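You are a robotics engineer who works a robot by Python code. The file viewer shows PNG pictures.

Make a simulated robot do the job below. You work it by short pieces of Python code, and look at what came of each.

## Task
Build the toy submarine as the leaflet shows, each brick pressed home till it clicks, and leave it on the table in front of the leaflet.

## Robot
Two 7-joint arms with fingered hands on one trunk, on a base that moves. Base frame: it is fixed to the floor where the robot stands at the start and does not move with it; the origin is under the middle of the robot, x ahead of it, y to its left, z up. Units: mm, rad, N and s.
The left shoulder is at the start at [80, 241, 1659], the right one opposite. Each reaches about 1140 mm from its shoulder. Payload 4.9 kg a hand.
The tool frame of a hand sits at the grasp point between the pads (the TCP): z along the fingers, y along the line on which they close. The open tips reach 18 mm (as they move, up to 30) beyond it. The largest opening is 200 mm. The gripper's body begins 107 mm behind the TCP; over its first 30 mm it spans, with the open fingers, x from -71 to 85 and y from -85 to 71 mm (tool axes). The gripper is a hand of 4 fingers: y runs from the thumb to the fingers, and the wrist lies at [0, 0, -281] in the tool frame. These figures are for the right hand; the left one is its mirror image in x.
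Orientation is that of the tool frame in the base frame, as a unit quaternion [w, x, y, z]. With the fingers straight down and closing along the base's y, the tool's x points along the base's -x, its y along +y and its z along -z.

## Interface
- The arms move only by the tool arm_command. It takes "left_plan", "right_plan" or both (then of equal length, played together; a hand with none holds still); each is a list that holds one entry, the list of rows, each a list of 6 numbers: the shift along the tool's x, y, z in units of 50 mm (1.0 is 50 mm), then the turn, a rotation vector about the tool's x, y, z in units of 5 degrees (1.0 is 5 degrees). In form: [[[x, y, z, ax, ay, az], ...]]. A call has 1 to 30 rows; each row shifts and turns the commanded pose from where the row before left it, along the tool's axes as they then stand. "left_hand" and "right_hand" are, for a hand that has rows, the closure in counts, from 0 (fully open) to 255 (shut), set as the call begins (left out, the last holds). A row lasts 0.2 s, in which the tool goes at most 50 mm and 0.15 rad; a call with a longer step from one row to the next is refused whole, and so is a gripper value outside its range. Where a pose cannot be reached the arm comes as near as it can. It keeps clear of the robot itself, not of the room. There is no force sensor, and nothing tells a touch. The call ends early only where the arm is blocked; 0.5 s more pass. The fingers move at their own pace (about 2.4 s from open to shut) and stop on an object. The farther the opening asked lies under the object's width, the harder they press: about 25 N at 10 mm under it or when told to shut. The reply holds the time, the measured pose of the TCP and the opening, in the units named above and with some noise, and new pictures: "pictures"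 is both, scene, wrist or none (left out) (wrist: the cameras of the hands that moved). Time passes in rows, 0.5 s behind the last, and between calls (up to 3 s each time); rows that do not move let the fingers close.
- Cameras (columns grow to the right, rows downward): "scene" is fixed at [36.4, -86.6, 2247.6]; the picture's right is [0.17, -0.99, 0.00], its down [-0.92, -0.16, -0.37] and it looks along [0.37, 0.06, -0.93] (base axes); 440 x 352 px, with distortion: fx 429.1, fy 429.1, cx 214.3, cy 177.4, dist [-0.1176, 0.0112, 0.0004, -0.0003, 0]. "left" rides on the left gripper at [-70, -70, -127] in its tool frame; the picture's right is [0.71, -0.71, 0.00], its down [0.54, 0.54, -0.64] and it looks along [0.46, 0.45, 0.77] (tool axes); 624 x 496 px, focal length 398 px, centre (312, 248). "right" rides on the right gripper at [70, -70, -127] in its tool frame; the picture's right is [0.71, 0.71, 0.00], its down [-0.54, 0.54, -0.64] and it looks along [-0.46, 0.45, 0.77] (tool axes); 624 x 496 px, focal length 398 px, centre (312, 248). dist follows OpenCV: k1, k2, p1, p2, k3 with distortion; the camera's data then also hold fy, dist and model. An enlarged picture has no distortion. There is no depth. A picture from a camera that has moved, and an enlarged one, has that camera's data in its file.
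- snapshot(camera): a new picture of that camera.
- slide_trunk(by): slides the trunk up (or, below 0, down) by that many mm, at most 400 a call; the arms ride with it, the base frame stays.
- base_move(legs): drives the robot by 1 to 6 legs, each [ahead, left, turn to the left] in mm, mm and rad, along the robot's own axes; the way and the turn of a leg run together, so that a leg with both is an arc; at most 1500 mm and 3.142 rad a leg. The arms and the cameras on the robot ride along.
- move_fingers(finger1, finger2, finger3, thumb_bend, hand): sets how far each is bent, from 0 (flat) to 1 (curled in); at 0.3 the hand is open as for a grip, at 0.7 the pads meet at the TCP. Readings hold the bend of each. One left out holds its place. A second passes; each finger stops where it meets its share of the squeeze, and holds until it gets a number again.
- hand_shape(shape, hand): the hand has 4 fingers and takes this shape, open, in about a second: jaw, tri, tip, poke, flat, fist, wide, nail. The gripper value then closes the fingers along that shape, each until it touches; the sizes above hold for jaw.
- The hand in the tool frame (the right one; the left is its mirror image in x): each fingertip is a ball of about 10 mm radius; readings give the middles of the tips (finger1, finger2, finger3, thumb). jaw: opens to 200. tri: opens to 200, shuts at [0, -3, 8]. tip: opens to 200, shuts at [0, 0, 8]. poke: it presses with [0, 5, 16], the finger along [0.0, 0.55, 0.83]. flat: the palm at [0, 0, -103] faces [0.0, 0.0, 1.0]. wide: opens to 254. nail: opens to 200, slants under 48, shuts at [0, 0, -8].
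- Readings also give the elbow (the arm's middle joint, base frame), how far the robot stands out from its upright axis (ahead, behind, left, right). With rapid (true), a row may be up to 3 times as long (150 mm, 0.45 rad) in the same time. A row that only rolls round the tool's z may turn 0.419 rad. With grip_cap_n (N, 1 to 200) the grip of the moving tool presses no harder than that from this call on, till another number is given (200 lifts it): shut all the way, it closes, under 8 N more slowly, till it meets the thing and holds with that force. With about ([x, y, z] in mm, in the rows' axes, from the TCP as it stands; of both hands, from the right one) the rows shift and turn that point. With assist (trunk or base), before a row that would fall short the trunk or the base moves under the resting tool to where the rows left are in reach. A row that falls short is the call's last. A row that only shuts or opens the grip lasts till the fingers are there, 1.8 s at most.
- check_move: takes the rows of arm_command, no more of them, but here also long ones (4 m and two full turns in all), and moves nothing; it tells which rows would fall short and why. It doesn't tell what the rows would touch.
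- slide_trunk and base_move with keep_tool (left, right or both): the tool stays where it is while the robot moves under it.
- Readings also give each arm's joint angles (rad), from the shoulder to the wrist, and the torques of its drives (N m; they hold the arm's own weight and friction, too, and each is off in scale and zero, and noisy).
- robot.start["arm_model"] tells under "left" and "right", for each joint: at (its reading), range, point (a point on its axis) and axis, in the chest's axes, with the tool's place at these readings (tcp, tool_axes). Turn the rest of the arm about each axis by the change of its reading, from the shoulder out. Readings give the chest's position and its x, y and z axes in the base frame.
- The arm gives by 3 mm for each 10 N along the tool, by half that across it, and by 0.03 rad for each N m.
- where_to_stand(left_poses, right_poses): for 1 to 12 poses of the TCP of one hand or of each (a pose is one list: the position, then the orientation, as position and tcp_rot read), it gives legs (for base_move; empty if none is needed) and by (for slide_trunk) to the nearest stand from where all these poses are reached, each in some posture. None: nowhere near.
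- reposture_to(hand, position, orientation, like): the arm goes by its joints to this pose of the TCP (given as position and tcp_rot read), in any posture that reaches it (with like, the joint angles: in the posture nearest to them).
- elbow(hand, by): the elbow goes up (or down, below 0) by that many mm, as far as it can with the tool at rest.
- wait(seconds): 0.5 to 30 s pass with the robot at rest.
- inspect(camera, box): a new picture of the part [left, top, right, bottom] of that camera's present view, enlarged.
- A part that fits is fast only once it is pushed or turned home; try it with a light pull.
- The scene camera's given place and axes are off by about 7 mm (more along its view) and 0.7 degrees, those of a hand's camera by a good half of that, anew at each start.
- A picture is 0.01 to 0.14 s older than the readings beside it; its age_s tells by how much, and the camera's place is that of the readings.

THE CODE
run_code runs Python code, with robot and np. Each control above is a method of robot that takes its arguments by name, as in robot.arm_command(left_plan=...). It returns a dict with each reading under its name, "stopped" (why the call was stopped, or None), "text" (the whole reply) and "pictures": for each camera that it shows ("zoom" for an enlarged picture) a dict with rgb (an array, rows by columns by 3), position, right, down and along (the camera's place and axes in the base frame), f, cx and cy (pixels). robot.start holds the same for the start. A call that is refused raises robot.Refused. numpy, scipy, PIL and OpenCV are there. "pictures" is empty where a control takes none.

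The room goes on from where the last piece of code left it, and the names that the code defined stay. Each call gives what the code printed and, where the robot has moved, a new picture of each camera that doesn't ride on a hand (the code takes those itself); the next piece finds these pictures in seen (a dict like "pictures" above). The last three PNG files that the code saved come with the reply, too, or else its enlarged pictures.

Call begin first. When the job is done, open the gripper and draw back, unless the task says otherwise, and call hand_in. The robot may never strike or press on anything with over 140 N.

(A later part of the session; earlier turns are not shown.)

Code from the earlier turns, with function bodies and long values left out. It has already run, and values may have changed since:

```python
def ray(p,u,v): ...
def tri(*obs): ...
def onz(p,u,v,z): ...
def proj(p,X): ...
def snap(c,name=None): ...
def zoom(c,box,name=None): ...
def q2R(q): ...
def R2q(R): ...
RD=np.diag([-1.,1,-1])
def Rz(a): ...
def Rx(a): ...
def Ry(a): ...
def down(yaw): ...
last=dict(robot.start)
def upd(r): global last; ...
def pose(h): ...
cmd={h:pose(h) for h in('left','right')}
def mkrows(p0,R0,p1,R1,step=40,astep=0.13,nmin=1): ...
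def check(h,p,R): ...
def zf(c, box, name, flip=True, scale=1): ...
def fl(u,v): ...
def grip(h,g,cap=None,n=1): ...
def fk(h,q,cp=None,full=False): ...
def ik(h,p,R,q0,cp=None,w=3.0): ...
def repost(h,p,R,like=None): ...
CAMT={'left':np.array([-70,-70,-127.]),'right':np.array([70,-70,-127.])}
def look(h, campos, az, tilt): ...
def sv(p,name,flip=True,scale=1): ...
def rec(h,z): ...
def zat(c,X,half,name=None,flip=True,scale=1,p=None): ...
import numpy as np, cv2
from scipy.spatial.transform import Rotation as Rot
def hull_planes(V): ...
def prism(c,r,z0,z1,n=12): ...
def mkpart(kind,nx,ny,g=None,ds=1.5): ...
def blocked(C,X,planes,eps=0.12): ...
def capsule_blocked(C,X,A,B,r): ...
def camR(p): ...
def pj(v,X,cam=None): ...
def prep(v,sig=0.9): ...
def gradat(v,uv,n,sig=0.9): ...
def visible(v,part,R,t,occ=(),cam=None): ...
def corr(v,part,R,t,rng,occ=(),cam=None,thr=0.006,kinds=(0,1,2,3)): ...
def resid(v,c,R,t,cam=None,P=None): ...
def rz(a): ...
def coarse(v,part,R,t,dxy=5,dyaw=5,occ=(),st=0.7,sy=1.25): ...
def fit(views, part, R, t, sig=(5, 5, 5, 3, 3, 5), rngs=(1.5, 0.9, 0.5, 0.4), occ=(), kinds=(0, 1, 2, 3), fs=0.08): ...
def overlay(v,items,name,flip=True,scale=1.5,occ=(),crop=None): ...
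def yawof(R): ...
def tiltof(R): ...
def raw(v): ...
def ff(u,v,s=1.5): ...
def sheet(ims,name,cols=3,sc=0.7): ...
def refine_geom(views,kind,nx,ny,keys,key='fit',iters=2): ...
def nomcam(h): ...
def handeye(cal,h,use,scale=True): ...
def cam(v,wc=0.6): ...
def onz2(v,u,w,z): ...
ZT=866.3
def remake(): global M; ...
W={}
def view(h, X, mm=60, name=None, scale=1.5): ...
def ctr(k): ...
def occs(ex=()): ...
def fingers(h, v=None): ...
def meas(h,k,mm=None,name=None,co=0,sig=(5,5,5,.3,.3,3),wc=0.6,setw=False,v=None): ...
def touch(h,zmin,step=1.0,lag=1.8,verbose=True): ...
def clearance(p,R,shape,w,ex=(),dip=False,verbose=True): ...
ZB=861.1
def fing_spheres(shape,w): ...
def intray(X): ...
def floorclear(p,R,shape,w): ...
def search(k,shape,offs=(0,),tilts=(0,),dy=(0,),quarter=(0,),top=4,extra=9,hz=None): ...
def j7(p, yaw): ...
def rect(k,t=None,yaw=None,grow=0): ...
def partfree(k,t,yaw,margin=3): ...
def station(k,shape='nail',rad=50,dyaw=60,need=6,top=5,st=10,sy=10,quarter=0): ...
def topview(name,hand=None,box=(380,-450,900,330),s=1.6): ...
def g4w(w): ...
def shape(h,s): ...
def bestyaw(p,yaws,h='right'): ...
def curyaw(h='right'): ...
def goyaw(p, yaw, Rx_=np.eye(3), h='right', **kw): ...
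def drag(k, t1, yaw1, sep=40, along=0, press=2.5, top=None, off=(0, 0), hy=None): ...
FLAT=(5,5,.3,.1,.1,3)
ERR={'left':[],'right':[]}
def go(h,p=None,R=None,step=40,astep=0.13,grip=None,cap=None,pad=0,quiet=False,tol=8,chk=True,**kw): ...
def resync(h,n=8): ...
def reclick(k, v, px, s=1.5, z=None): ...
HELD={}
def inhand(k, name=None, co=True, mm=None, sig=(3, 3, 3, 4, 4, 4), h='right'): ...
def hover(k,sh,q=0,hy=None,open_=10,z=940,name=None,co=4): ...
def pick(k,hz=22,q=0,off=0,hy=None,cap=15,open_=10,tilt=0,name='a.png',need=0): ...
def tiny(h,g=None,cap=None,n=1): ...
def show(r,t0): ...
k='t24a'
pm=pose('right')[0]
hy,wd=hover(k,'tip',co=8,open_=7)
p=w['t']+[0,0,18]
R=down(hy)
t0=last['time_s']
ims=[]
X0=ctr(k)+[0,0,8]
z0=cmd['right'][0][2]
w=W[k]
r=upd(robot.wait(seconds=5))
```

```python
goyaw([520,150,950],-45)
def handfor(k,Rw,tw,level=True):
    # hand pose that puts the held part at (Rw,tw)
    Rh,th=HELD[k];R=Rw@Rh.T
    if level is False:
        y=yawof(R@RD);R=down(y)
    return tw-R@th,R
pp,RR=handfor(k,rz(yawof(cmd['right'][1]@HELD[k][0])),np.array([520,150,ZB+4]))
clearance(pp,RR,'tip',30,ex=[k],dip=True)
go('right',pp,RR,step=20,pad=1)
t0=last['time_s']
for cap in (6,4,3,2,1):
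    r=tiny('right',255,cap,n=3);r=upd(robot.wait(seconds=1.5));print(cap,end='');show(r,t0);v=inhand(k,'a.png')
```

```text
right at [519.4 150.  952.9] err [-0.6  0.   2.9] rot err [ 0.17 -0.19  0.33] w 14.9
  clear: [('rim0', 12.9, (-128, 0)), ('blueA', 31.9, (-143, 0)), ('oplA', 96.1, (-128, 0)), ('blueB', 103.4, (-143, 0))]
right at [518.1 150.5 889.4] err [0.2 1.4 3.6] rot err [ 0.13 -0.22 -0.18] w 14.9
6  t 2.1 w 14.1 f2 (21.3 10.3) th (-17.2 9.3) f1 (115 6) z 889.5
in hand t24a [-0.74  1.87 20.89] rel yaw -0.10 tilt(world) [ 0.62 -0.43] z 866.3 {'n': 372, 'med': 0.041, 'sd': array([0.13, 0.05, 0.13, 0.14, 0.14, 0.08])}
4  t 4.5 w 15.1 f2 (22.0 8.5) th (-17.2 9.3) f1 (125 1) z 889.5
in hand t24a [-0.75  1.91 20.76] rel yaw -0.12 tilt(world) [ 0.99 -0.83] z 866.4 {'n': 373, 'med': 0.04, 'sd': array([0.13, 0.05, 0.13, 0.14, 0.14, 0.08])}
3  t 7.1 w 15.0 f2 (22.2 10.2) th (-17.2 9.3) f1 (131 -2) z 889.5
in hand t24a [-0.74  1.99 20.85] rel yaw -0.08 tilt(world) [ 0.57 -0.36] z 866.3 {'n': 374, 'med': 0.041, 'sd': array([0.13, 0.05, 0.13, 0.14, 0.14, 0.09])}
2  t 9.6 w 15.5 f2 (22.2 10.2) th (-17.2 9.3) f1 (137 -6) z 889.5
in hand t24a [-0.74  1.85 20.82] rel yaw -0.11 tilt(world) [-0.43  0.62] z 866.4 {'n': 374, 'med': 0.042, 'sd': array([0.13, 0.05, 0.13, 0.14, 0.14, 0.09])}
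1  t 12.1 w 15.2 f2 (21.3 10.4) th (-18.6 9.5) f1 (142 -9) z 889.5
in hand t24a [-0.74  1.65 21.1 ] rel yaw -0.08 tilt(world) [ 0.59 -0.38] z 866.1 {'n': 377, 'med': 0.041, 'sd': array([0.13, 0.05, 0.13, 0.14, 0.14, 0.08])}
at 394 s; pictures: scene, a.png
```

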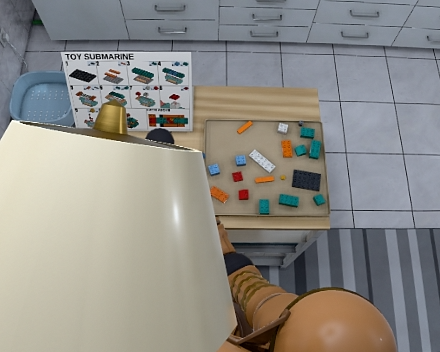

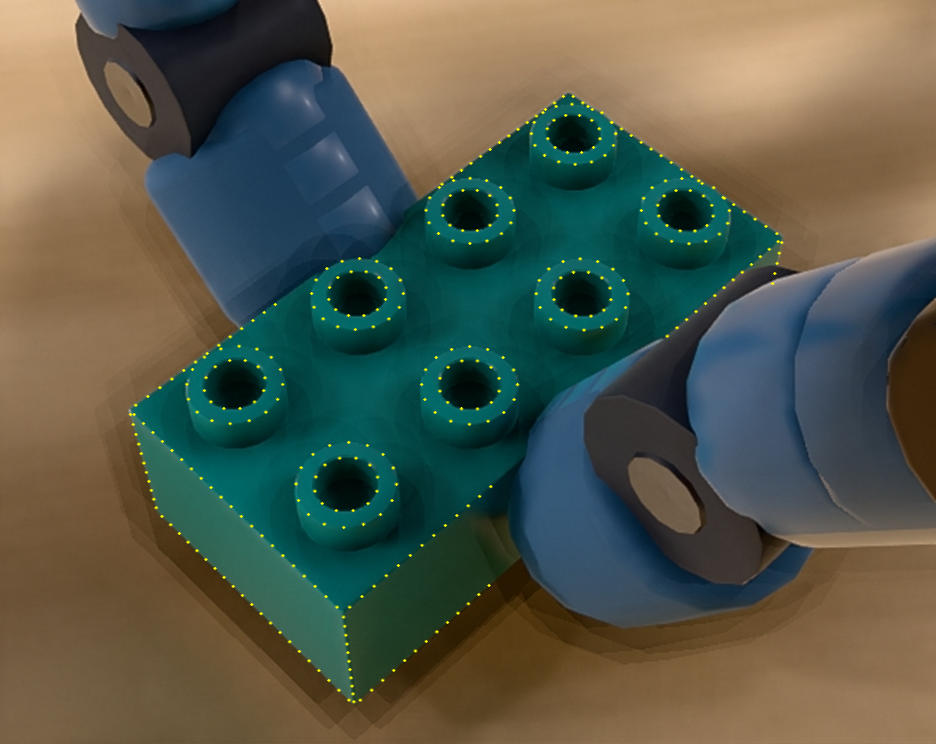

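```python
def sync(h='right',n=4,thr=0.6):
    E=np.array(ERR[h][-n:]);e=np.median(E,0)
    if len(E)>=n:
        e[:3]*=abs(e[:3])>thr;e[3:]*=abs(e[3:])>0.2
        cmd[h]=(cmd[h][0]+e[:3],Rot.from_rotvec(np.radians(e[3:])).as_matrix()@cmd[h][1])
        if abs(e).max()>0:print('sync',e);ERR[h].clear()
print(np.array(ERR['right'][-8:]))
zm=touch('right',874,step=1.2,lag=5.5)
grip('right',g4w(44),cap=5,n=4);show(last,t0)
p=cmd['right'][0].copy();R=cmd['right'][1]
go('right',p+[0,0,30],step=10)
resync('right',8)
W[k].update(t=np.array([520,150,ZB]),R=R@HELD[k][0]);W[k]['R']=rz(yawof(W[k]['R']));HELD.clear()
v=meas('right',k,co=3,setw=True)
```

```text
[[-0.94  0.06  2.8  -0.07  0.15  0.42]
 [-1.84 -0.44  1.   -0.07  0.15  0.42]
 [-0.84 -0.44  2.3   0.    0.    0.42]
 [-1.04 -0.74  3.5   0.    0.    0.42]
 [-1.24 -0.84  1.9   0.    0.    0.42]
 [-0.54 -1.34  0.8   0.    0.    0.42]
 [-0.6   0.    2.9   0.17 -0.19  0.33]
 [ 0.18  1.45  3.61  0.13 -0.22 -0.18]]
touch 884.6/887.7 883.4/886.1 882.2/884.4 881.0/884.8 879.8/882.1 878.6/882.0 877.4/881.5 876.2/881.4 875.0/881.1
  t 18.8 w 42.9 f2 (30.7 7.5) th (-30.1 6.8) f1 (141 -9) z 879.1
right at [517.9 148.7 907.6] err [-0.  -0.4  2.6] rot err [ 0.23 -0.27 -0.18] w 43.5
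resync [-0.79  0.9   0.32 -0.06  0.05  0.06] [0.82 0.56 0.65 0.07 0.08 0.07]
t24a [517.13 148.32 861.27] yaw -45.13 tilt [-0.    0.07] 384 0.035 [0.12 0.05 0.14]
at 408 s; pictures: scene, 637_zoom.png
```

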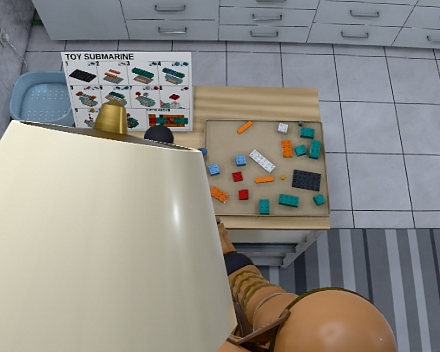

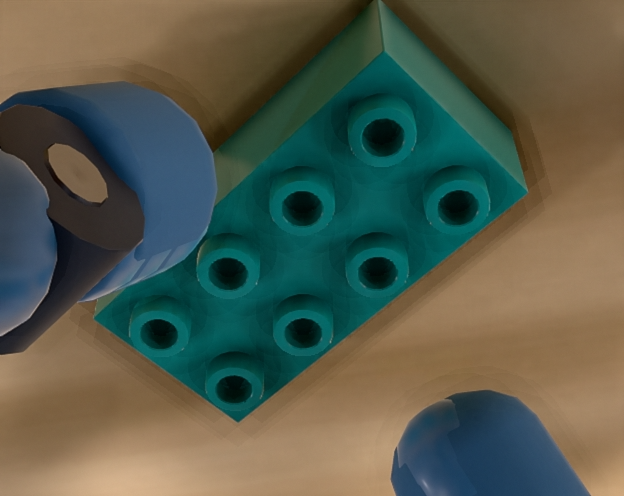

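```python
def relpose(k,v):
    R,t=v['fit'];return v['R0'].T@(t-v['P0'])
def probe(k,hzs,half,amt=11):
    for i,hz in enumerate(hzs):
        for s in(1,-1):
            w=W[k];R=down(yawof(w['R'])+(0 if abs((yawof(w['R'])-curyaw()+180)%360-180)<90 else 180));p=np.r_[w['t'][:2],w['t'][2]+hz]
            go('right',p,R,step=8,quiet=True);go('right',p+R[:,1]*s*amt,R,step=3,pad=1,quiet=True)
            w['t']=w['t']+R[:,1]*s*3
            import io,contextlib
            with contextlib.redirect_stdout(io.StringIO()):v=meas('right',k,co=7,sig=(5,5,3,.3,.3,8));
            q=relpose(k,v);w['R'],w['t'][:2]=rz(yawof(v['fit'][0])),v['fit'][1][:2]
            f=last['right_fingertips'][3 if s>0 else 1]
            print('hz',hz,'thumb' if s>0 else 'f2','part in tool',q,'wall at %.1f'%(q[1]-s*half),'top at z %.1f'%(q[2]-M[w['ty']]['h']),'tip',f,'w',last['right_width'])
probe('t24a',[20,25,29],15.8,13)
```

```text
hz 20 thumb part in tool [-0.12 -6.49 19.68] wall at -22.3 top at z 0.5 tip [0.2, -31.7, 8.0] w 43.5
hz 20 f2 part in tool [ 0.26  6.5  19.26] wall at 22.3 top at z 0.1 tip [-0.2, 31.8, 8.6] w 43.5
hz 25 thumb part in tool [ 0.39 -6.23 24.89] wall at -22.0 top at z 5.7 tip [0.2, -31.7, 8.0] w 43.5
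hz 25 f2 part in tool [-0.07  6.5  24.56] wall at 22.3 top at z 5.4 tip [-0.2, 31.8, 8.6] w 43.5
hz 29 thumb part in tool [ 0.08 -6.86 28.91] wall at -22.7 top at z 9.7 tip [0.2, -31.7, 8.0] w 43.5
hz 29 f2 part in tool [-0.17  6.95 28.49] wall at 22.8 top at z 9.3 tip [-0.2, 31.8, 8.6] w 43.5
at 421 s; pictures: scene, 658_zoom.png, 663_zoom.png, 668_zoom.png
```

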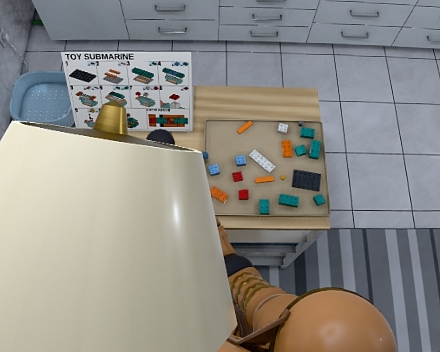

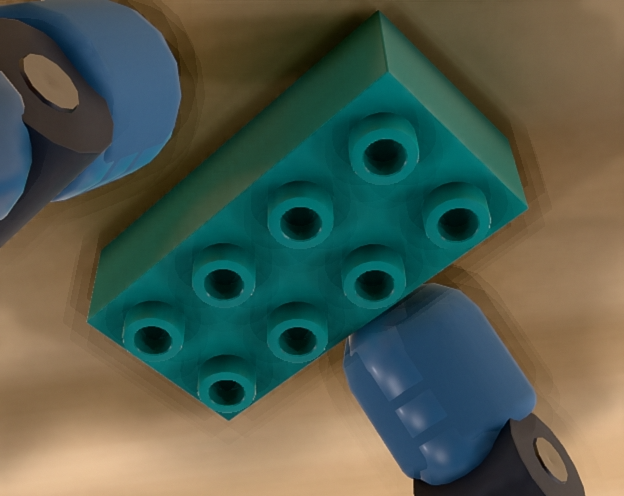

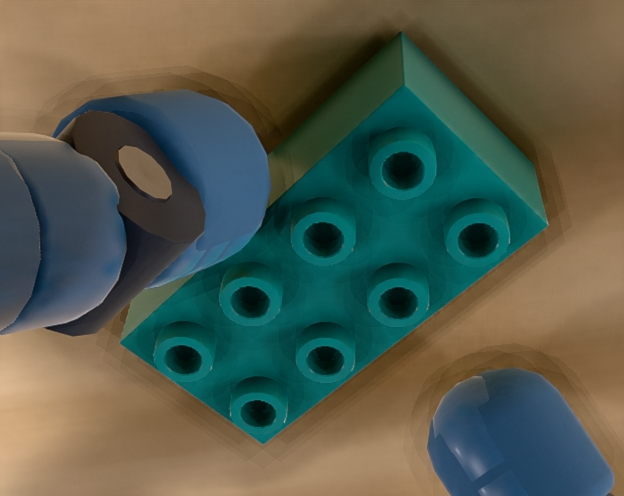

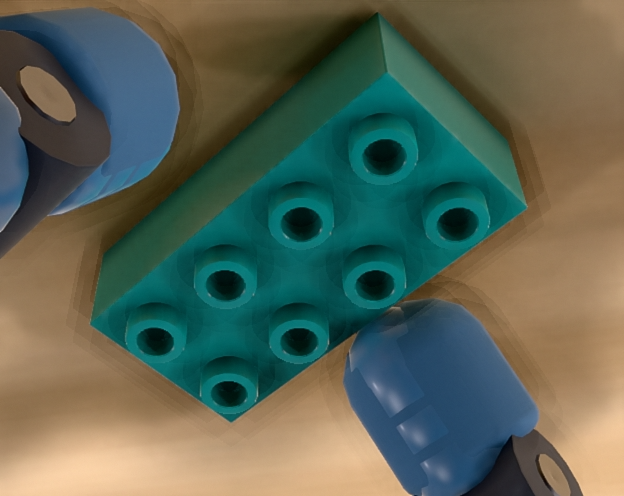

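```python
p=cmd['right'][0];go('right',[p[0],p[1],945],step=20)
k='tileA';hy,wd=hover(k,'tip',open_=8);sync();w=W[k];ax=w['R'][:,0];R=down(hy)
p=w['t']-ax*18+[0,0,18.3]
clearance(p,R,'tip',wd,ex=[k]);clearance(p-ax*70,R,'tip',wd,ex=[k])
go('right',p+[0,0,20],R,quiet=True);go('right',p+[0,0,4],R,step=10,pad=1)
zm=touch('right',880,step=1,lag=1.6);go('right',[p[0],p[1],zm+0.2]);t0=last['time_s']
for wd in (17,9):
    r=tiny('right',g4w(wd),2,n=3);show(r,t0);r=upd(robot.wait(seconds=1));show(r,t0)
v=view('right',ctr(k),50,'a.png')
p=cmd['right'][0];go('right',p-ax*30,step=5,pad=1);show(last,t0)
v=view('right',ctr(k)-ax*30,50,'b.png')
```

```text
right at [511.  142.4 945.1] err [-0.1 -0.7  0.1] rot err [-0.02  0.26  0.21] w 43.5
tileA [767.9  -75.88 866.45] yaw -38.42 tilt [ 0.01 -0.  ] 112 0.029 [0.12 0.07 0.3 ]
sync [-0.72 -0.    0.   -0.    0.26  0.21]
  clear: [('rim1', 1.8, (0, 33)), ('rim0', 17.6, (143, 0)), ('blueA', 39.9, (143, 0)), ('wpl', 43.0, (0, -41))]
  clear: [('rim1', 15.3, (-143, 0)), ('blueB', 23.1, (0, -41)), ('rim0', 30.3, (143, 0)), ('blueA', 34.7, (132, 0))]
right at [755.8 -64.2 885.7] err [ 2.   0.5 -2.9] rot err [-0.11 -0.32 -0.  ] w 24.7
touch 887.6/885.1 886.6/884.0 885.6/883.8 884.6/883.5 883.6/885.1 882.6/885.1
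right at [754.8 -64.8 885.3] err [ 1.  -0.1 -0. ] rot err [-0.4 -0.1 -0. ] w 25.1
  t 1.1 w 22.2 f2 (18.7 7.2) th (-20.6 6.6) f1 (142 -9) z 884.7
  t 2.1 w 19.4 f2 (17.2 6.8) th (-18.5 6.5) f1 (143 -11) z 884.6
  t 3.4 w 10.6 f2 (12.3 7.0) th (-13.4 6.8) f1 (140 -9) z 883.3
  t 4.4 w 11.5 f2 (12.2 5.8) th (-13.4 6.8) f1 (137 -5) z 883.2
right at [731.5 -46.7 884.3] err [ 1.2 -0.7 -1. ] rot err [-0.11 -0.32 -0.  ] w 11.7
  t 6.2 w 11.7 f2 (12.2 5.8) th (-13.4 6.8) f1 (137 -5) z 884.3
at 439 s; pictures: scene, a.png, b.png
```

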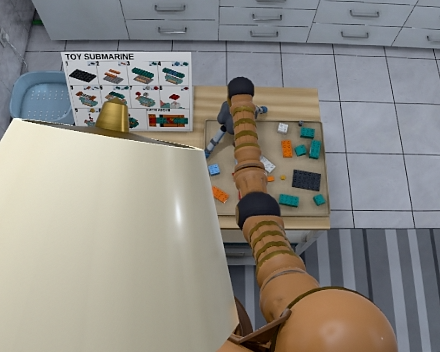

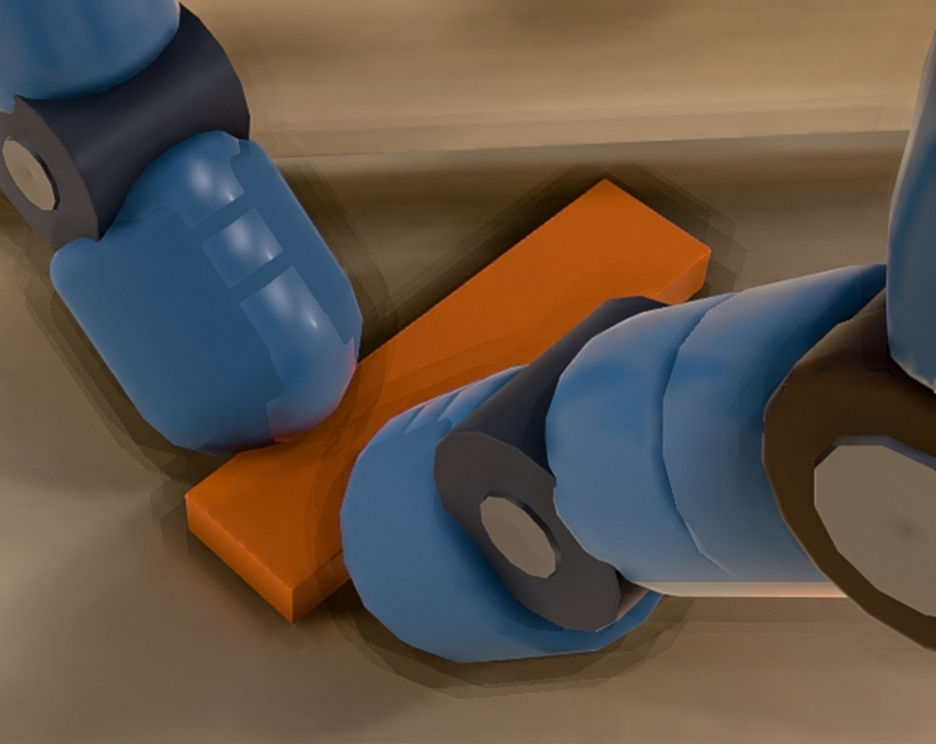

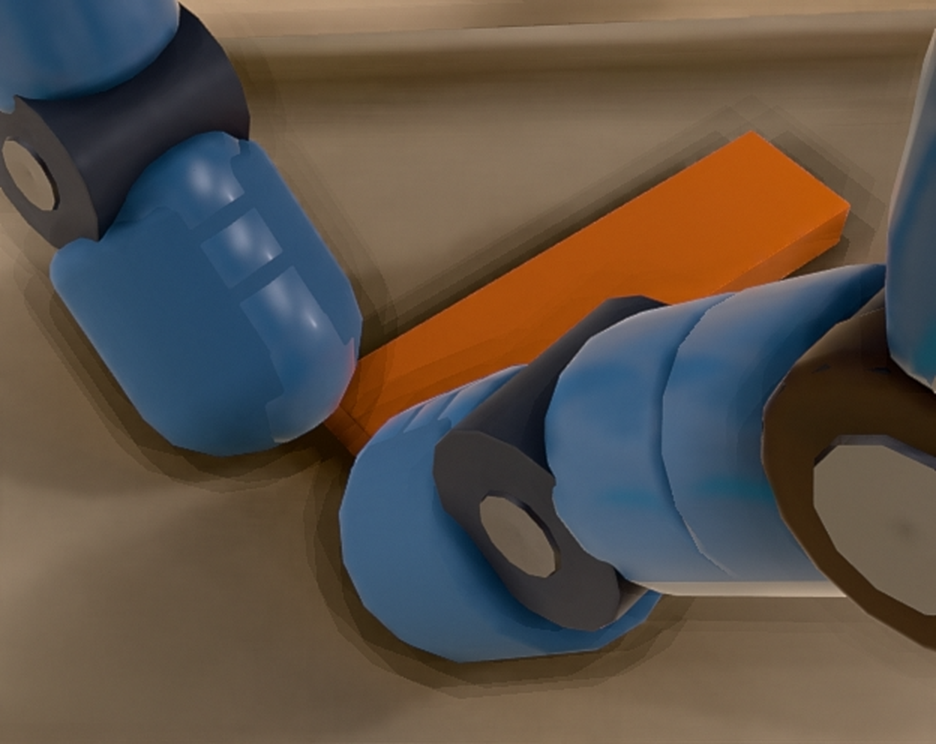

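```python
p=cmd['right'][0];go('right',[p[0],p[1],945],step=15,grip=g4w(80),pad=4)
W[k]['t']=W[k]['t']-ax*11
v=meas('right',k,co=6,sig=FLAT,setw=True,name='a.png')
Wt=W.pop('t24a');W['t24a']=Wt
w=W[k];y0=yawof(w['R'])
for d in (10,15,20,25,30):
    for da in (-15,-10,-5,0,5):
        t=w['t']+rz(y0+da/2)@[0,-d,0]
        print(d,da,t,end='');clearance(t+[0,0,1],down(y0+da),'nail',25,ex=[k],dip=True)
```

```text
right at [732.  -45.6 941.5] err [ 1.7  0.4 -3.5] rot err [-0.18 -0.18 -0.11] w 79.6
tileA [755.87 -71.29 866.44] yaw -46.40 tilt [ 0.01 -0.01] 157 0.03 [0.15 0.05 0.29]
10 -15 [747.79 -77.19 866.44]  clear: [('rim1', -10.5, (-128, 0)), ('rim0', -3.9, (143, 0)), ('w22', -1.2, (-132, 0)), ('wpl', 19.0, (0, -58))]
10 -10 [748.05 -77.53 866.44]  clear: [('rim1', -10.7, (-128, 0)), ('rim0', -3.0, (143, 0)), ('w22', 9.2, (-132, 0)), ('wpl', 17.3, (0, -58))]
10 -5 [748.33 -77.87 866.44]  clear: [('rim1', -4.5, (0, 47)), ('rim0', -0.2, (143, 0)), ('wpl', 16.8, (0, -58)), ('w22', 20.3, (-132, 0))]
10 0 [748.63 -78.19 866.44]  clear: [('rim1', -3.8, (0, 47)), ('rim0', 4.6, (143, 0)), ('wpl', 17.7, (0, -58)), ('w22', 31.5, (-132, 0))]
10 5 [748.93 -78.5  866.44]  clear: [('rim1', -2.8, (0, 47)), ('rim0', 11.0, (143, 0)), ('wpl', 19.9, (0, -58)), ('blueA', 34.6, (143, 0))]
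15 -15 [743.75 -80.13 866.44]  clear: [('rim1', -6.1, (-128, 0)), ('w22', -5.8, (-128, 0)), ('rim0', -3.7, (143, 0)), ('wpl', 15.6, (0, -58))]
15 -10 [744.15 -80.65 866.44]  clear: [('rim1', -14.8, (-128, 0)), ('rim0', -2.1, (143, 0)), ('w22', 4.6, (-132, 0)), ('wpl', 13.9, (0, -58))]
15 -5 [744.57 -81.16 866.44]  clear: [('rim1', -4.7, (-128, 0)), ('rim0', 1.5, (143, 0)), ('wpl', 13.4, (0, -58)), ('w22', 15.5, (-132, 0))]
15 0 [745.01 -81.64 866.44]  clear: [('rim1', -1.5, (0, 47)), ('rim0', 6.8, (143, 0)), ('wpl', 14.6, (0, -58)), ('w22', 26.7, (-132, 0))]
15 5 [745.47 -82.1  866.44]  clear: [('rim1', -0.1, (0, 47)), ('rim0', 13.5, (143, 0)), ('wpl', 17.1, (0, -58)), ('blueA', 29.9, (143, 0))]
20 -15 [739.71 -83.08 866.44]  clear: [('w22', -9.7, (-128, 0)), ('rim0', -3.2, (143, 0)), ('rim1', -1.6, (-128, 0)), ('wpl', 12.6, (0, -58))]
20 -10 [740.24 -83.77 866.44]  clear: [('rim1', -12.3, (-128, 0)), ('rim0', -0.9, (143, 0)), ('w22', -0.1, (-128, 0)), ('wpl', 11.2, (0, -58))]
20 -5 [740.8  -84.44 866.44]  clear: [('rim1', -9.0, (-128, 0)), ('rim0', 3.3, (143, 0)), ('wpl', 10.7, (0, -58)), ('w22', 10.9, (-132, 0))]
20 0 [741.39 -85.09 866.44]  clear: [('rim1', 1.1, (-128, 0)), ('rim0', 9.1, (143, 0)), ('wpl', 12.0, (0, -58)), ('w22', 21.9, (-132, 0))]
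20 5 [742.   -85.71 866.44]  clear: [('rim1', 3.1, (0, 47)), ('wpl', 14.7, (0, -47)), ('rim0', 16.2, (143, 0)), ('blueA', 25.2, (143, 0))]
25 -15 [735.67 -86.03 866.44]  clear: [('w22', -11.0, (-128, 0)), ('rim0', -2.4, (143, 0)), ('rim1', 2.0, (0, 47)), ('wpl', 8.8, (0, -47))]
25 -10 [736.33 -86.89 866.44]  clear: [('rim1', -8.0, (-128, 0)), ('w22', -5.1, (-128, 0)), ('rim0', 0.6, (143, 0)), ('wpl', 6.8, (0, -47))]
25 -5 [737.03 -87.73 866.44]  clear: [('rim1', -13.2, (-128, 0)), ('rim0', 5.3, (143, 0)), ('w22', 6.2, (-128, 0)), ('wpl', 6.4, (0, -47))]
25 0 [737.76 -88.54 866.44]  clear: [('rim1', -3.1, (-128, 0)), ('wpl', 7.9, (0, -47)), ('rim0', 11.5, (143, 0)), ('w22', 17.2, (-132, 0))]
25 5 [738.53 -89.31 866.44]  clear: [('rim1', 6.6, (-128, 0)), ('wpl', 11.0, (0, -47)), ('rim0', 18.8, (143, 0)), ('blueA', 20.5, (143, 0))]
30 -15 [731.63 -88.97 866.44]  clear: [('w22', -12.0, (-143, 0)), ('rim0', -1.3, (143, 0)), ('wpl', 4.5, (0, -47)), ('rim1', 5.7, (0, 47))]
30 -10 [732.42 -90.01 866.44]  clear: [('w22', -10.0, (-128, 0)), ('rim1', -3.6, (-128, 0)), ('rim0', 2.2, (143, 0)), ('wpl', 2.4, (0, -47))]
30 -5 [733.26 -91.02 866.44]  clear: [('rim1', -14.1, (-128, 0)), ('w22', 1.3, (-128, 0)), ('wpl', 1.9, (0, -47)), ('rim0', 7.4, (143, 0))]
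30 0 [734.14 -91.98 866.44]  clear: [('rim1', -7.3, (-128, 0)), ('wpl', 4.1, (0, -47)), ('w22', 12.6, (-128, 0)), ('rim0', 13.9, (143, 0))]
30 5 [735.07 -92.91 866.44]  clear: [('rim1', 2.5, (-128, 0)), ('wpl', 7.9, (0, -47)), ('blueA', 15.9, (143, 0)), ('rim0', 21.6, (143, 0))]
at 441 s; pictures: scene, a.png
```

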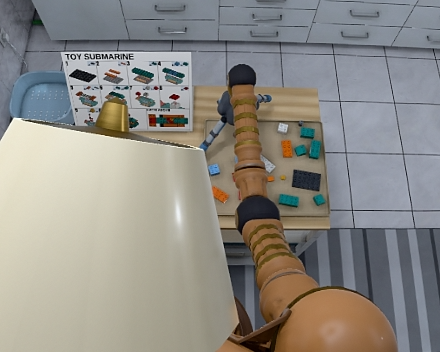

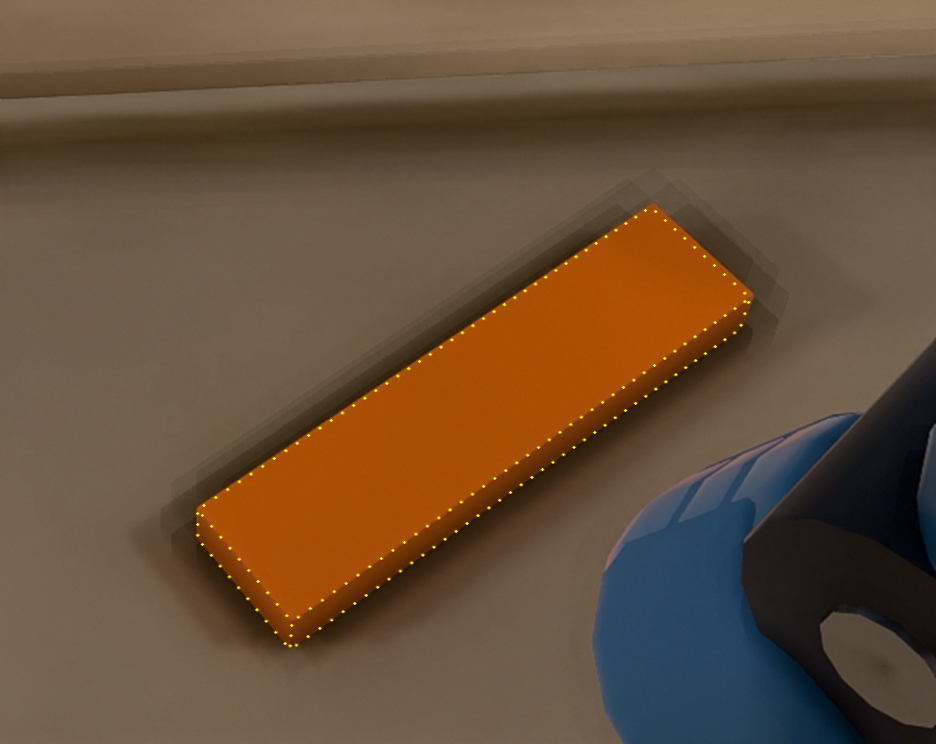

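```python
def settle(p,R=None,h='right',n=2,step=10,thr=0.7):
    # go to p, then shift my record of the command by the error that the readings show
    p=np.array(p,float);go(h,p,R,step=step,pad=1,quiet=True)
    for i in range(n):
        s=robot.snapshot(camera=h)['pictures'][h];Rm=pose(h)[1]
        e=(pose(h)[0]+np.array(s['position'])-cmd[h][1]@CAMT[h])/2-p
        er=np.degrees(Rot.from_matrix(Rm@cmd[h][1].T).as_rotvec())
        if abs(e).max()<thr+0.5*(i>0) and abs(er).max()<0.35:break
        e=e*(abs(e)>thr)*0.9;er=er*(abs(er)>0.25)*0.7;Rt=cmd[h][1]
        cmd[h]=(cmd[h][0]+e,Rot.from_rotvec(np.radians(er)).as_matrix()@Rt);go(h,p,Rt,pad=1,quiet=True)
    ERR[h].clear()
def push(k,side,t1,yaw1,sep=30,c=0,gap=4,hz=19.0,hy=None):
    # both fingertips against one side of the part (side: direction of that side in the part's frame, deg), then move the part to t1,yaw1
    w=W[k];m=M[w['ty']];y0=yawof(w['R']);t0=w['t'].copy();t1=np.r_[t1[:2],t0[2]]
    half=m['a'] if side%180==0 else m['b'];rt=10.5 if m['h']<10 else 11.5
    def at(t,y,g):return t+rz(y+side)@[half+rt+g,c,hz]
    hy=hy if hy is not None else bestyaw(t0,[y0+side,y0+side+180]);p0=at(t0,y0,gap)
    shape('right','tip');goyaw([p0[0],p0[1],max(940,cmd['right'][0][2])],hy,grip=g4w(sep-22),cap=2,pad=4,quiet=True)
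    cl=[clearance(at(t0+(t1-t0)*s,y0+(yaw1-y0)*s,gap*(s==0)),down(hy+(yaw1-y0)*s),'tip',sep-22,ex=[k]) for s in(0,.5,1)]
    assert min(cl)>-1.5,'no room'
    settle(p0+[0,0,14]);go('right',p0,step=6,quiet=True);print(pose('right')[0]-p0)
    go('right',at(t0,y0,0),step=4,quiet=True)
    for s in(.25,.5,.75,1):go('right',at(t0+(t1-t0)*s,y0+(yaw1-y0)*s,0),down(hy+(yaw1-y0)*s),step=4,astep=0.04,quiet=True)
    pe=at(t1,yaw1,2.5);go('right',pe,quiet=True);go('right',[pe[0],pe[1],945],step=15,pad=1,quiet=True)
    w['t']=t1;w['R']=rz(yaw1)
push(k,90,[736,-92],-37,sep=28,c=5)
grip('right',g4w(80),n=5)
v=meas('right',k,co=7,sig=FLAT,setw=True,name='a.png')
search(k,'nail');clearance(W[k]['t']+[0,0,1],down(yawof(W[k]['R'])),'nail',25,ex=[k],dip=True)
```

```text
clear: [('rim1', -2.7, (0, 15)), ('wpl', 14.7, (-143, 0)), ('blueB', 46.1, (-132, 0)), ('leaflet', 60.6, (143, 0))]
  clear: [('rim1', 9.4, (0, 24)), ('wpl', 14.7, (-143, 0)), ('oplB', 54.9, (-143, 0)), ('tileB', 60.8, (-143, 0))]
  clear: [('wpl', 15.8, (-143, 0)), ('rim1', 19.2, (0, 24)), ('oplB', 41.5, (-143, 0)), ('tileB', 54.1, (-143, 0))]
Traceback (most recent call last):
  File "code67", line 27, in <module>
    push(k,90,[736,-92],-37,sep=28,c=5)
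    ~~~~^^^^^^^^^^^^^^^^^^^^^^^^^^^^^^^
  File "code67", line 21, in push
    assert min(cl)>-1.5,'no room'
           ^^^^^^^^^^^^
AssertionError: no room
at 445 s; pictures: scene
```

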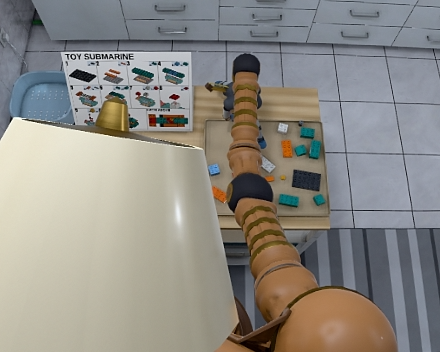

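```python
push(k,90,[736,-92],-37,sep=27,c=8,gap=3)
grip('right',g4w(80),n=5)
v=meas('right',k,co=7,sig=FLAT,setw=True,name='a.png')
search(k,'nail');clearance(W[k]['t']+[0,0,1],down(yawof(W[k]['R'])),'nail',25,ex=[k],dip=True)
```

```text
clear: [('rim1', -0.4, (0, 14)), ('wpl', 14.7, (-143, 0)), ('blueB', 43.9, (-132, 0)), ('leaflet', 58.7, (143, 0))]
  clear: [('rim1', 11.1, (0, 24)), ('wpl', 14.7, (-143, 0)), ('oplB', 57.3, (-143, 0)), ('leaflet', 58.5, (143, 0))]
  clear: [('wpl', 15.1, (-143, 0)), ('rim1', 21.3, (0, 24)), ('oplB', 43.9, (-143, 0)), ('tileB', 52.5, (-143, 0))]
[1.31 0.79 1.26]
tileA [738.57 -88.61 866.7 ] yaw -38.28 tilt [-0.03 -0.  ] 161 0.039 [0.06 0.14 0.26]
tileA c 7.7 q 0 off 0 tilt 0 dyaw 0  clear: [('rim1', 7.7, (0, 47)), ('wpl', 12.8, (0, -47)), ('blueA', 14.0, (143, 0)), ('rim0', 22.7, (143, 0))]
  clear: [('rim1', 8.0, (0, 47)), ('wpl', 13.0, (0, -47)), ('blueA', 14.0, (143, 0)), ('rim0', 22.9, (143, 0))]
at 459 s; pictures: scene, a.png
```

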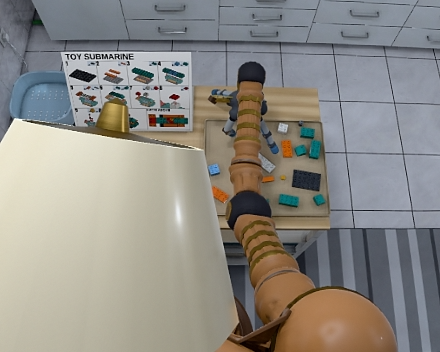

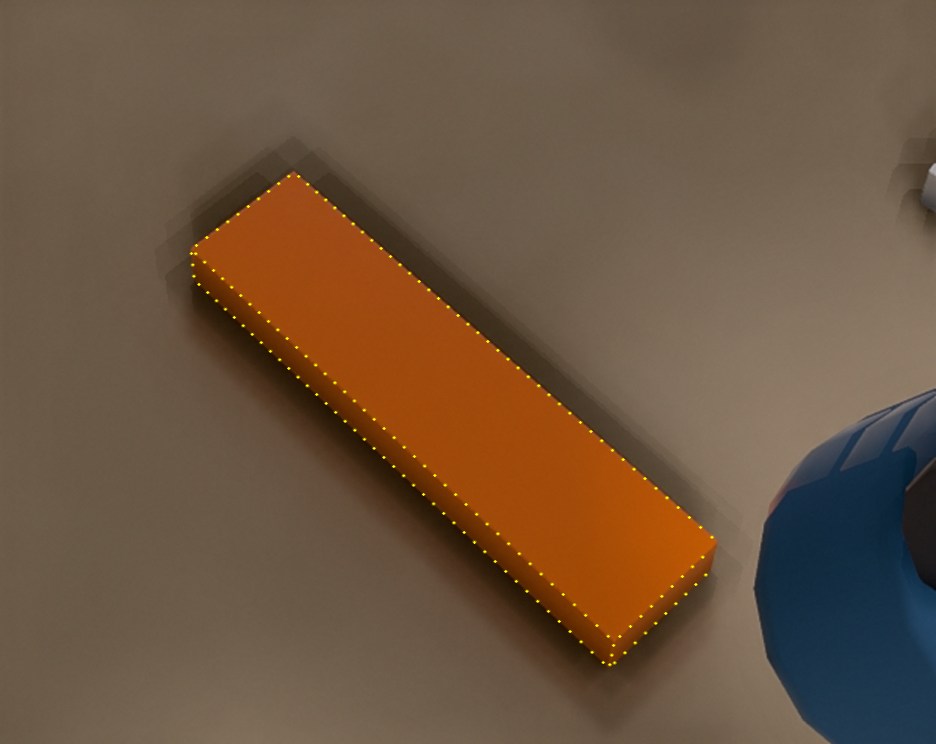

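```python
import io,contextlib
def quietly(f,*a,**kw):
    with contextlib.redirect_stdout(io.StringIO()):return f(*a,**kw)
hy,wd=hover(k,'nail',open_=10);grip('right',g4w(26),cap=2,n=6);w=W[k];R=down(hy);p=w['t']+[0,0,1.5]
settle(p+[0,0,12],R);t0=last['time_s'];show(last,t0)
v=quietly(meas,'right',k,sig=(5,5,3,.3,.3,3));print(relpose(k,v))
go('right',p+[0,0,3],step=5,quiet=True)
zm=touch('right',860,step=1,lag=2.5)
v=quietly(meas,'right',k,sig=(5,5,3,.3,.3,3),wc=0);print(relpose(k,v));show(last,t0)
z0=zm-0.7
for s in (1,-1):
    go('right',np.r_[w['t'][:2],z0]+R[:,1]*s*9,step=2.5,pad=1,quiet=True)
    v=quietly(meas,'right',k,co=7,sig=(5,5,3,.5,.5,8),name='a.png' if s>0 else 'b.png');q=relpose(k,v);print('thumb' if s>0 else 'f2',q,'wall',q[1]-s*7.8,tiltof(v['fit'][0]),yawof(v['fit'][0]));show(last,t0)
    w['R'],w['t'][:2]=rz(yawof(v['fit'][0])),v['fit'][1][:2]
```

```text
tileA [737.91 -88.11 866.77] yaw -38.16 tilt [ 0.01 -0.01] 133 0.023 [0.12 0.07 0.28]
  t 0.0 w 26.6 f2 (22.9 -7.2) th (-23.4 -8.2) f1 (144 -12) z 879.3
[ 0.05  0.89 12.85]
touch 869.8/869.8 868.8/869.7 867.8/868.4 866.8/867.1 865.8/866.0 864.8/867.9
[ 1.86  0.73 -1.47]
  t 4.6 w 27.5 f2 (22.9 -7.2) th (-23.4 -8.2) f1 (144 -12) z 867.9
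thumb [-0.1  -6.97  0.62] wall -14.76749924628296 [0.32 0.08] -38.07486053904812
  t 5.8 w 27.0 f2 (22.9 -7.2) th (-23.4 -8.2) f1 (144 -12) z 867.6
f2 [0.07 7.13 1.31] wall 14.92816179468512 [ 0.45 -0.1 ] -38.06910657011064
  t 7.6 w 27.0 f2 (22.9 -7.2) th (-23.4 -8.2) f1 (144 -12) z 868.9
at 475 s; pictures: scene, a.png, b.png
```

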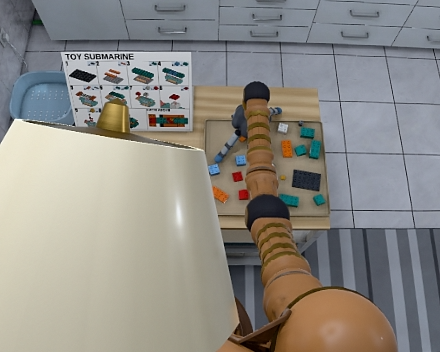

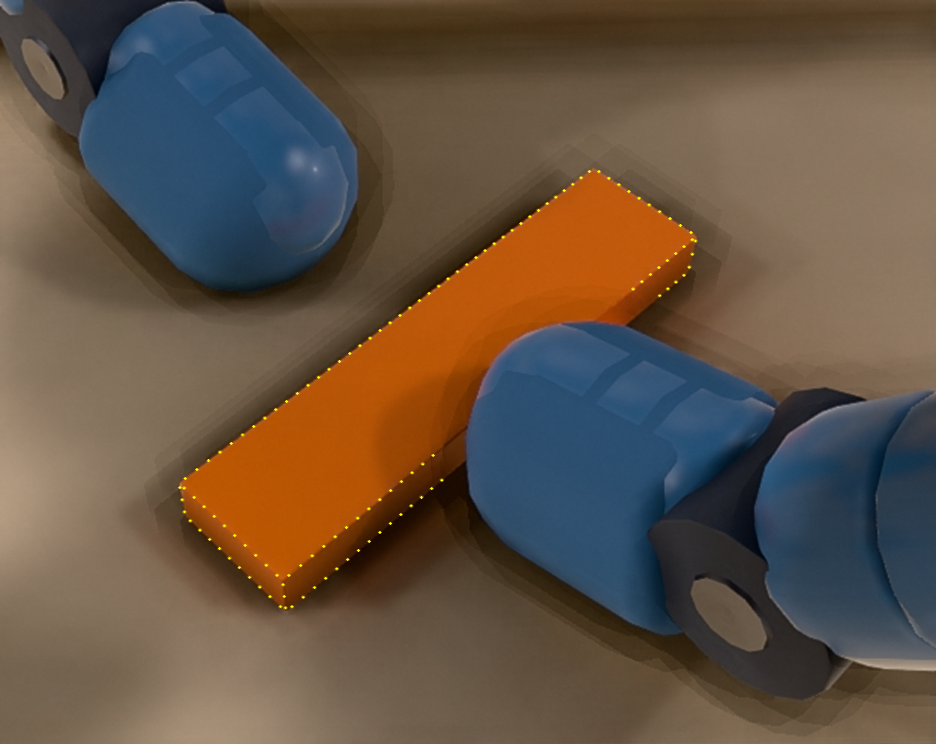

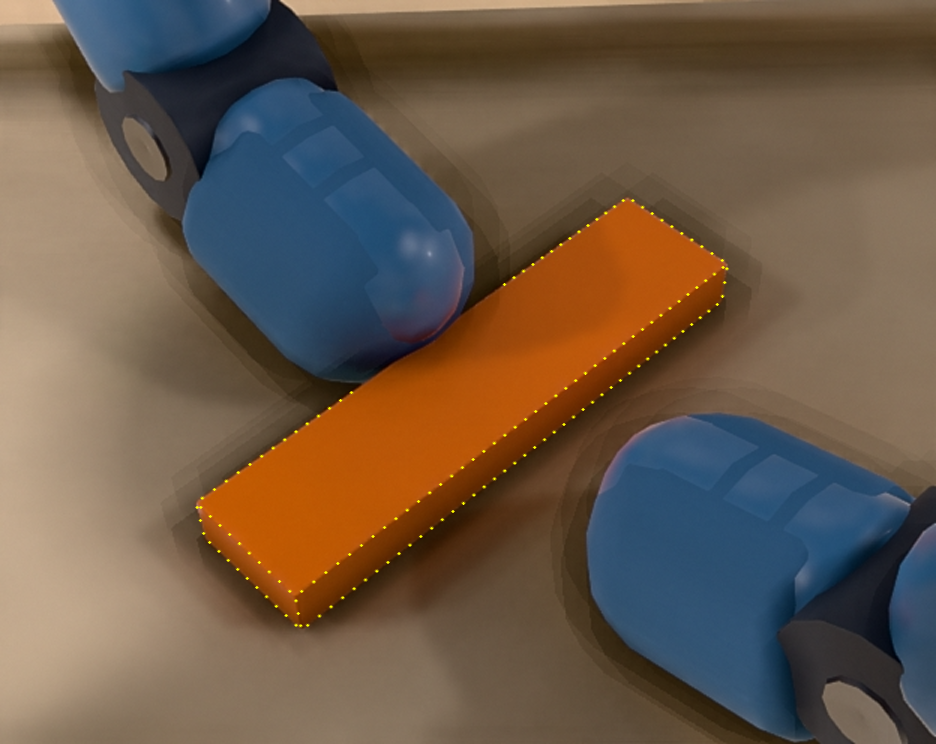

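```python
p=cmd['right'][0]+R[:,1]*7.1;go('right',p,step=3,pad=1,quiet=True)
v=quietly(meas,'right',k,co=2,sig=(5,5,3,.5,.5,8));print(relpose(k,v));t0=last['time_s']
for wd in (17,9):
    r=tiny('right',g4w(wd),1,n=3);show(r,t0);r=upd(robot.wait(seconds=1));show(r,t0)
v=quietly(meas,'right',k,co=2,sig=(5,5,3,3,3,8),name='a.png');print(relpose(k,v),tiltof(v['fit'][0]))
HELD[k]=(v['R0'].T@v['fit'][0],relpose(k,v))
for dz in (3,7):
    go('right',p+[0,0,dz],step=2,quiet=True);show(last,t0)
v=inhand(k,'b.png')
z=view('left',cmd['right'][0],60,'c.png')
```

```text
[-0.06 -0.48  0.94]
  t 1.4 w 17.8 f2 (18.1 -8.9) th (-18.7 -8.2) f1 (146 -14) z 868.2
  t 2.4 w 17.4 f2 (18.1 -8.9) th (-18.7 -8.2) f1 (143 -11) z 868.2
  t 4.2 w 11.9 f2 (14.9 -9.2) th (-13.5 -8.6) f1 (142 -10) z 868.3
  t 5.2 w 11.9 f2 (14.9 -9.2) th (-13.5 -8.6) f1 (142 -10) z 868.3
[-0.17 -0.1   1.02] [ 0.61 -0.05]
  t 5.9 w 11.9 f2 (14.9 -9.2) th (-13.5 -8.6) f1 (142 -10) z 872.7
  t 6.6 w 11.9 f2 (14.9 -9.2) th (-13.5 -8.6) f1 (142 -10) z 874.9
in hand tileA [ 0.77 -0.26  3.63] rel yaw 2.44 tilt(world) [ 0.96 -2.2 ] z 870.8 {'n': 90, 'med': 0.107, 'sd': array([0.57, 0.14, 0.71, 0.86, 0.99, 0.36])}
at 483 s; pictures: scene, a.png, b.png, c.png
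```

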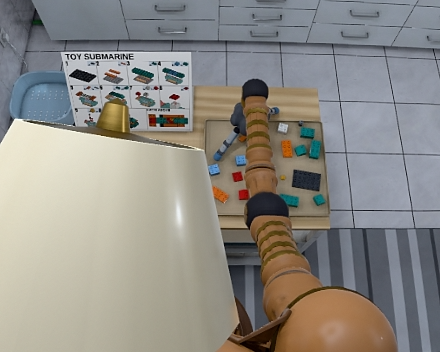

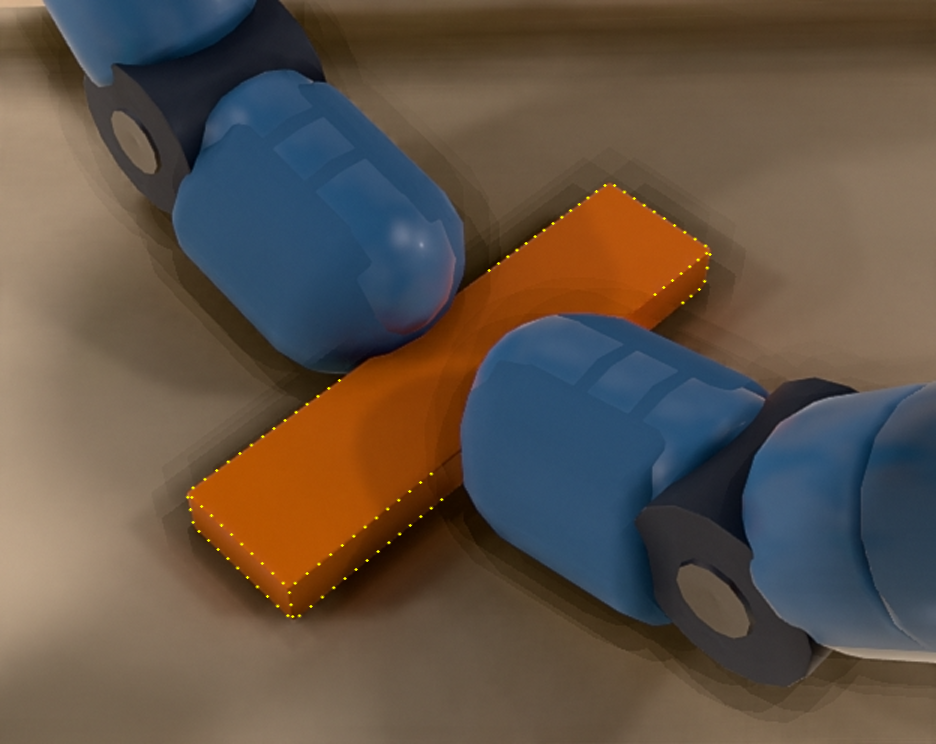

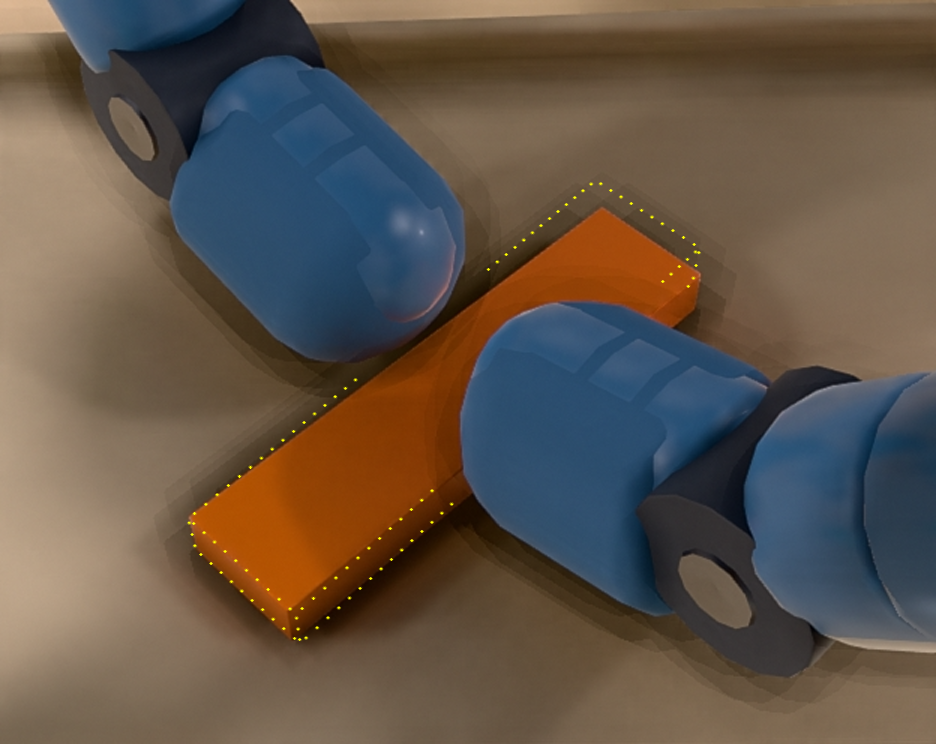

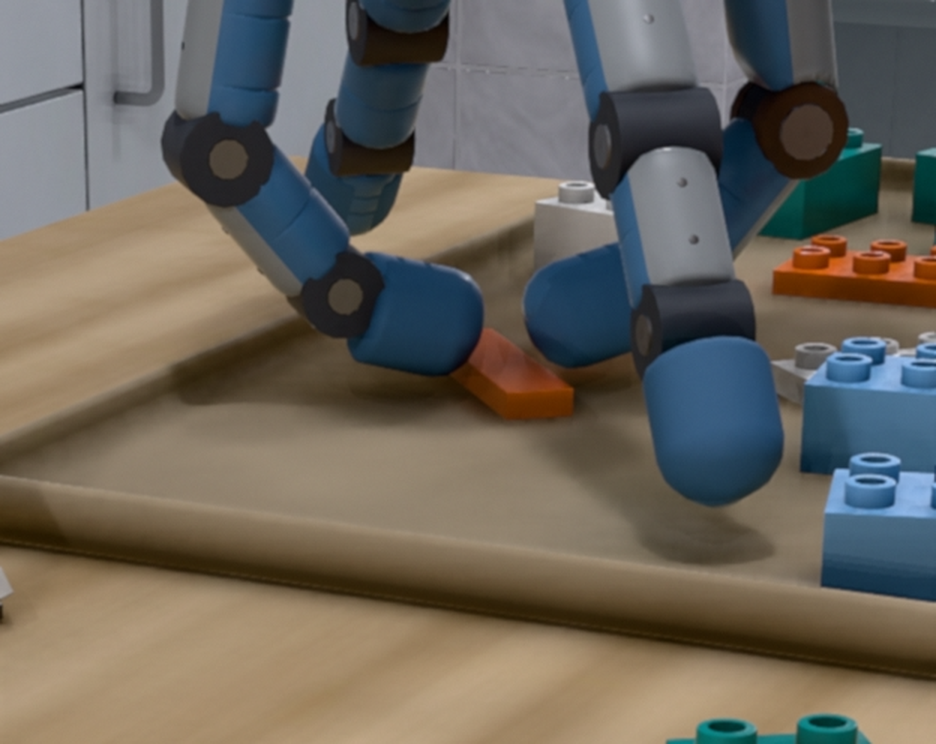

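```python
HELD.clear()
def nailtry(k,cap,g=255,pre=2.0,wd=None,lift=8,names=('a.png','b.png','c.png')):
    w=W[k];m=M[w['ty']];wd=wd or m['ny']*16+8
    grip('right',g4w(wd),cap=2,n=5)
    v=quietly(meas,'right',k,co=5,sig=FLAT,setw=True);y=yawof(w['R']);cy=curyaw();R=down(cy+((y-cy+90)%180-90));p=w['t'].copy();p[2]=ZT+1
    assert clearance(p,R,'nail',wd,ex=[k])>-1
    go('right',p+[0,0,9],R,step=8,pad=1,quiet=True)
    v=quietly(meas,'right',k,co=2,sig=(5,5,3,.3,.3,3));q=relpose(k,v);p=cmd['right'][0]+R@(q-[0,0,1.0])
    go('right',p+[0,0,2],step=4,quiet=True);go('right',p-[0,0,pre],step=2,pad=1,quiet=True)
    v=quietly(meas,'right',k,sig=(5,5,3,.3,.3,3),wc=0);print('before',relpose(k,v));t0=last['time_s'];show(last,t0)
    r=tiny('right',g,cap,n=3);show(r,t0)
    for i in range(2):r=upd(robot.wait(seconds=0.7));show(r,t0)
    v=quietly(meas,'right',k,co=2,sig=(5,5,3,3,3,8),name=names[0],wc=0);print('closed',relpose(k,v),tiltof(v['fit'][0]))
    HELD[k]=(v['R0'].T@v['fit'][0],relpose(k,v))
    go('right',p+[0,0,lift],step=3,pad=1,quiet=True);show(last,t0)
    v=inhand(k,names[1]);view('left',cmd['right'][0],60,names[2])
nailtry(k,2)
```

```text
clear: [('rim1', 7.9, (0, 47)), ('wpl', 13.7, (0, -47)), ('blueA', 14.0, (143, 0)), ('rim0', 22.9, (143, 0))]
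before [ 2.63 -1.2  -1.26]
  t 0.0 w 25.2 f2 (21.8 -7.6) th (-21.7 -7.7) f1 (147 -13) z 866.8
  t 1.1 w 6.6 f2 (12.8 -7.8) th (-12.7 -7.6) f1 (145 -12) z 867.1
  t 1.8 w 6.0 f2 (12.8 -7.8) th (-12.7 -7.6) f1 (138 -7) z 867.5
  t 2.5 w 6.0 f2 (12.8 -7.8) th (-12.7 -7.6) f1 (137 -6) z 867.5
closed [0.34 0.79 0.27] [ 0.66 -0.02]
  t 3.8 w 4.9 f2 (10.5 -9.0) th (-12.7 -7.0) f1 (136 -6) z 875.6
in hand tileA [0.55 1.8  2.33] rel yaw 0.12 tilt(world) [0.21 0.56] z 873.1 {'n': 98, 'med': 0.03, 'sd': array([0.42, 0.11, 0.52, 0.5 , 0.63, 0.27])}
at 491 s; pictures: scene, a.png, b.png, c.png
```

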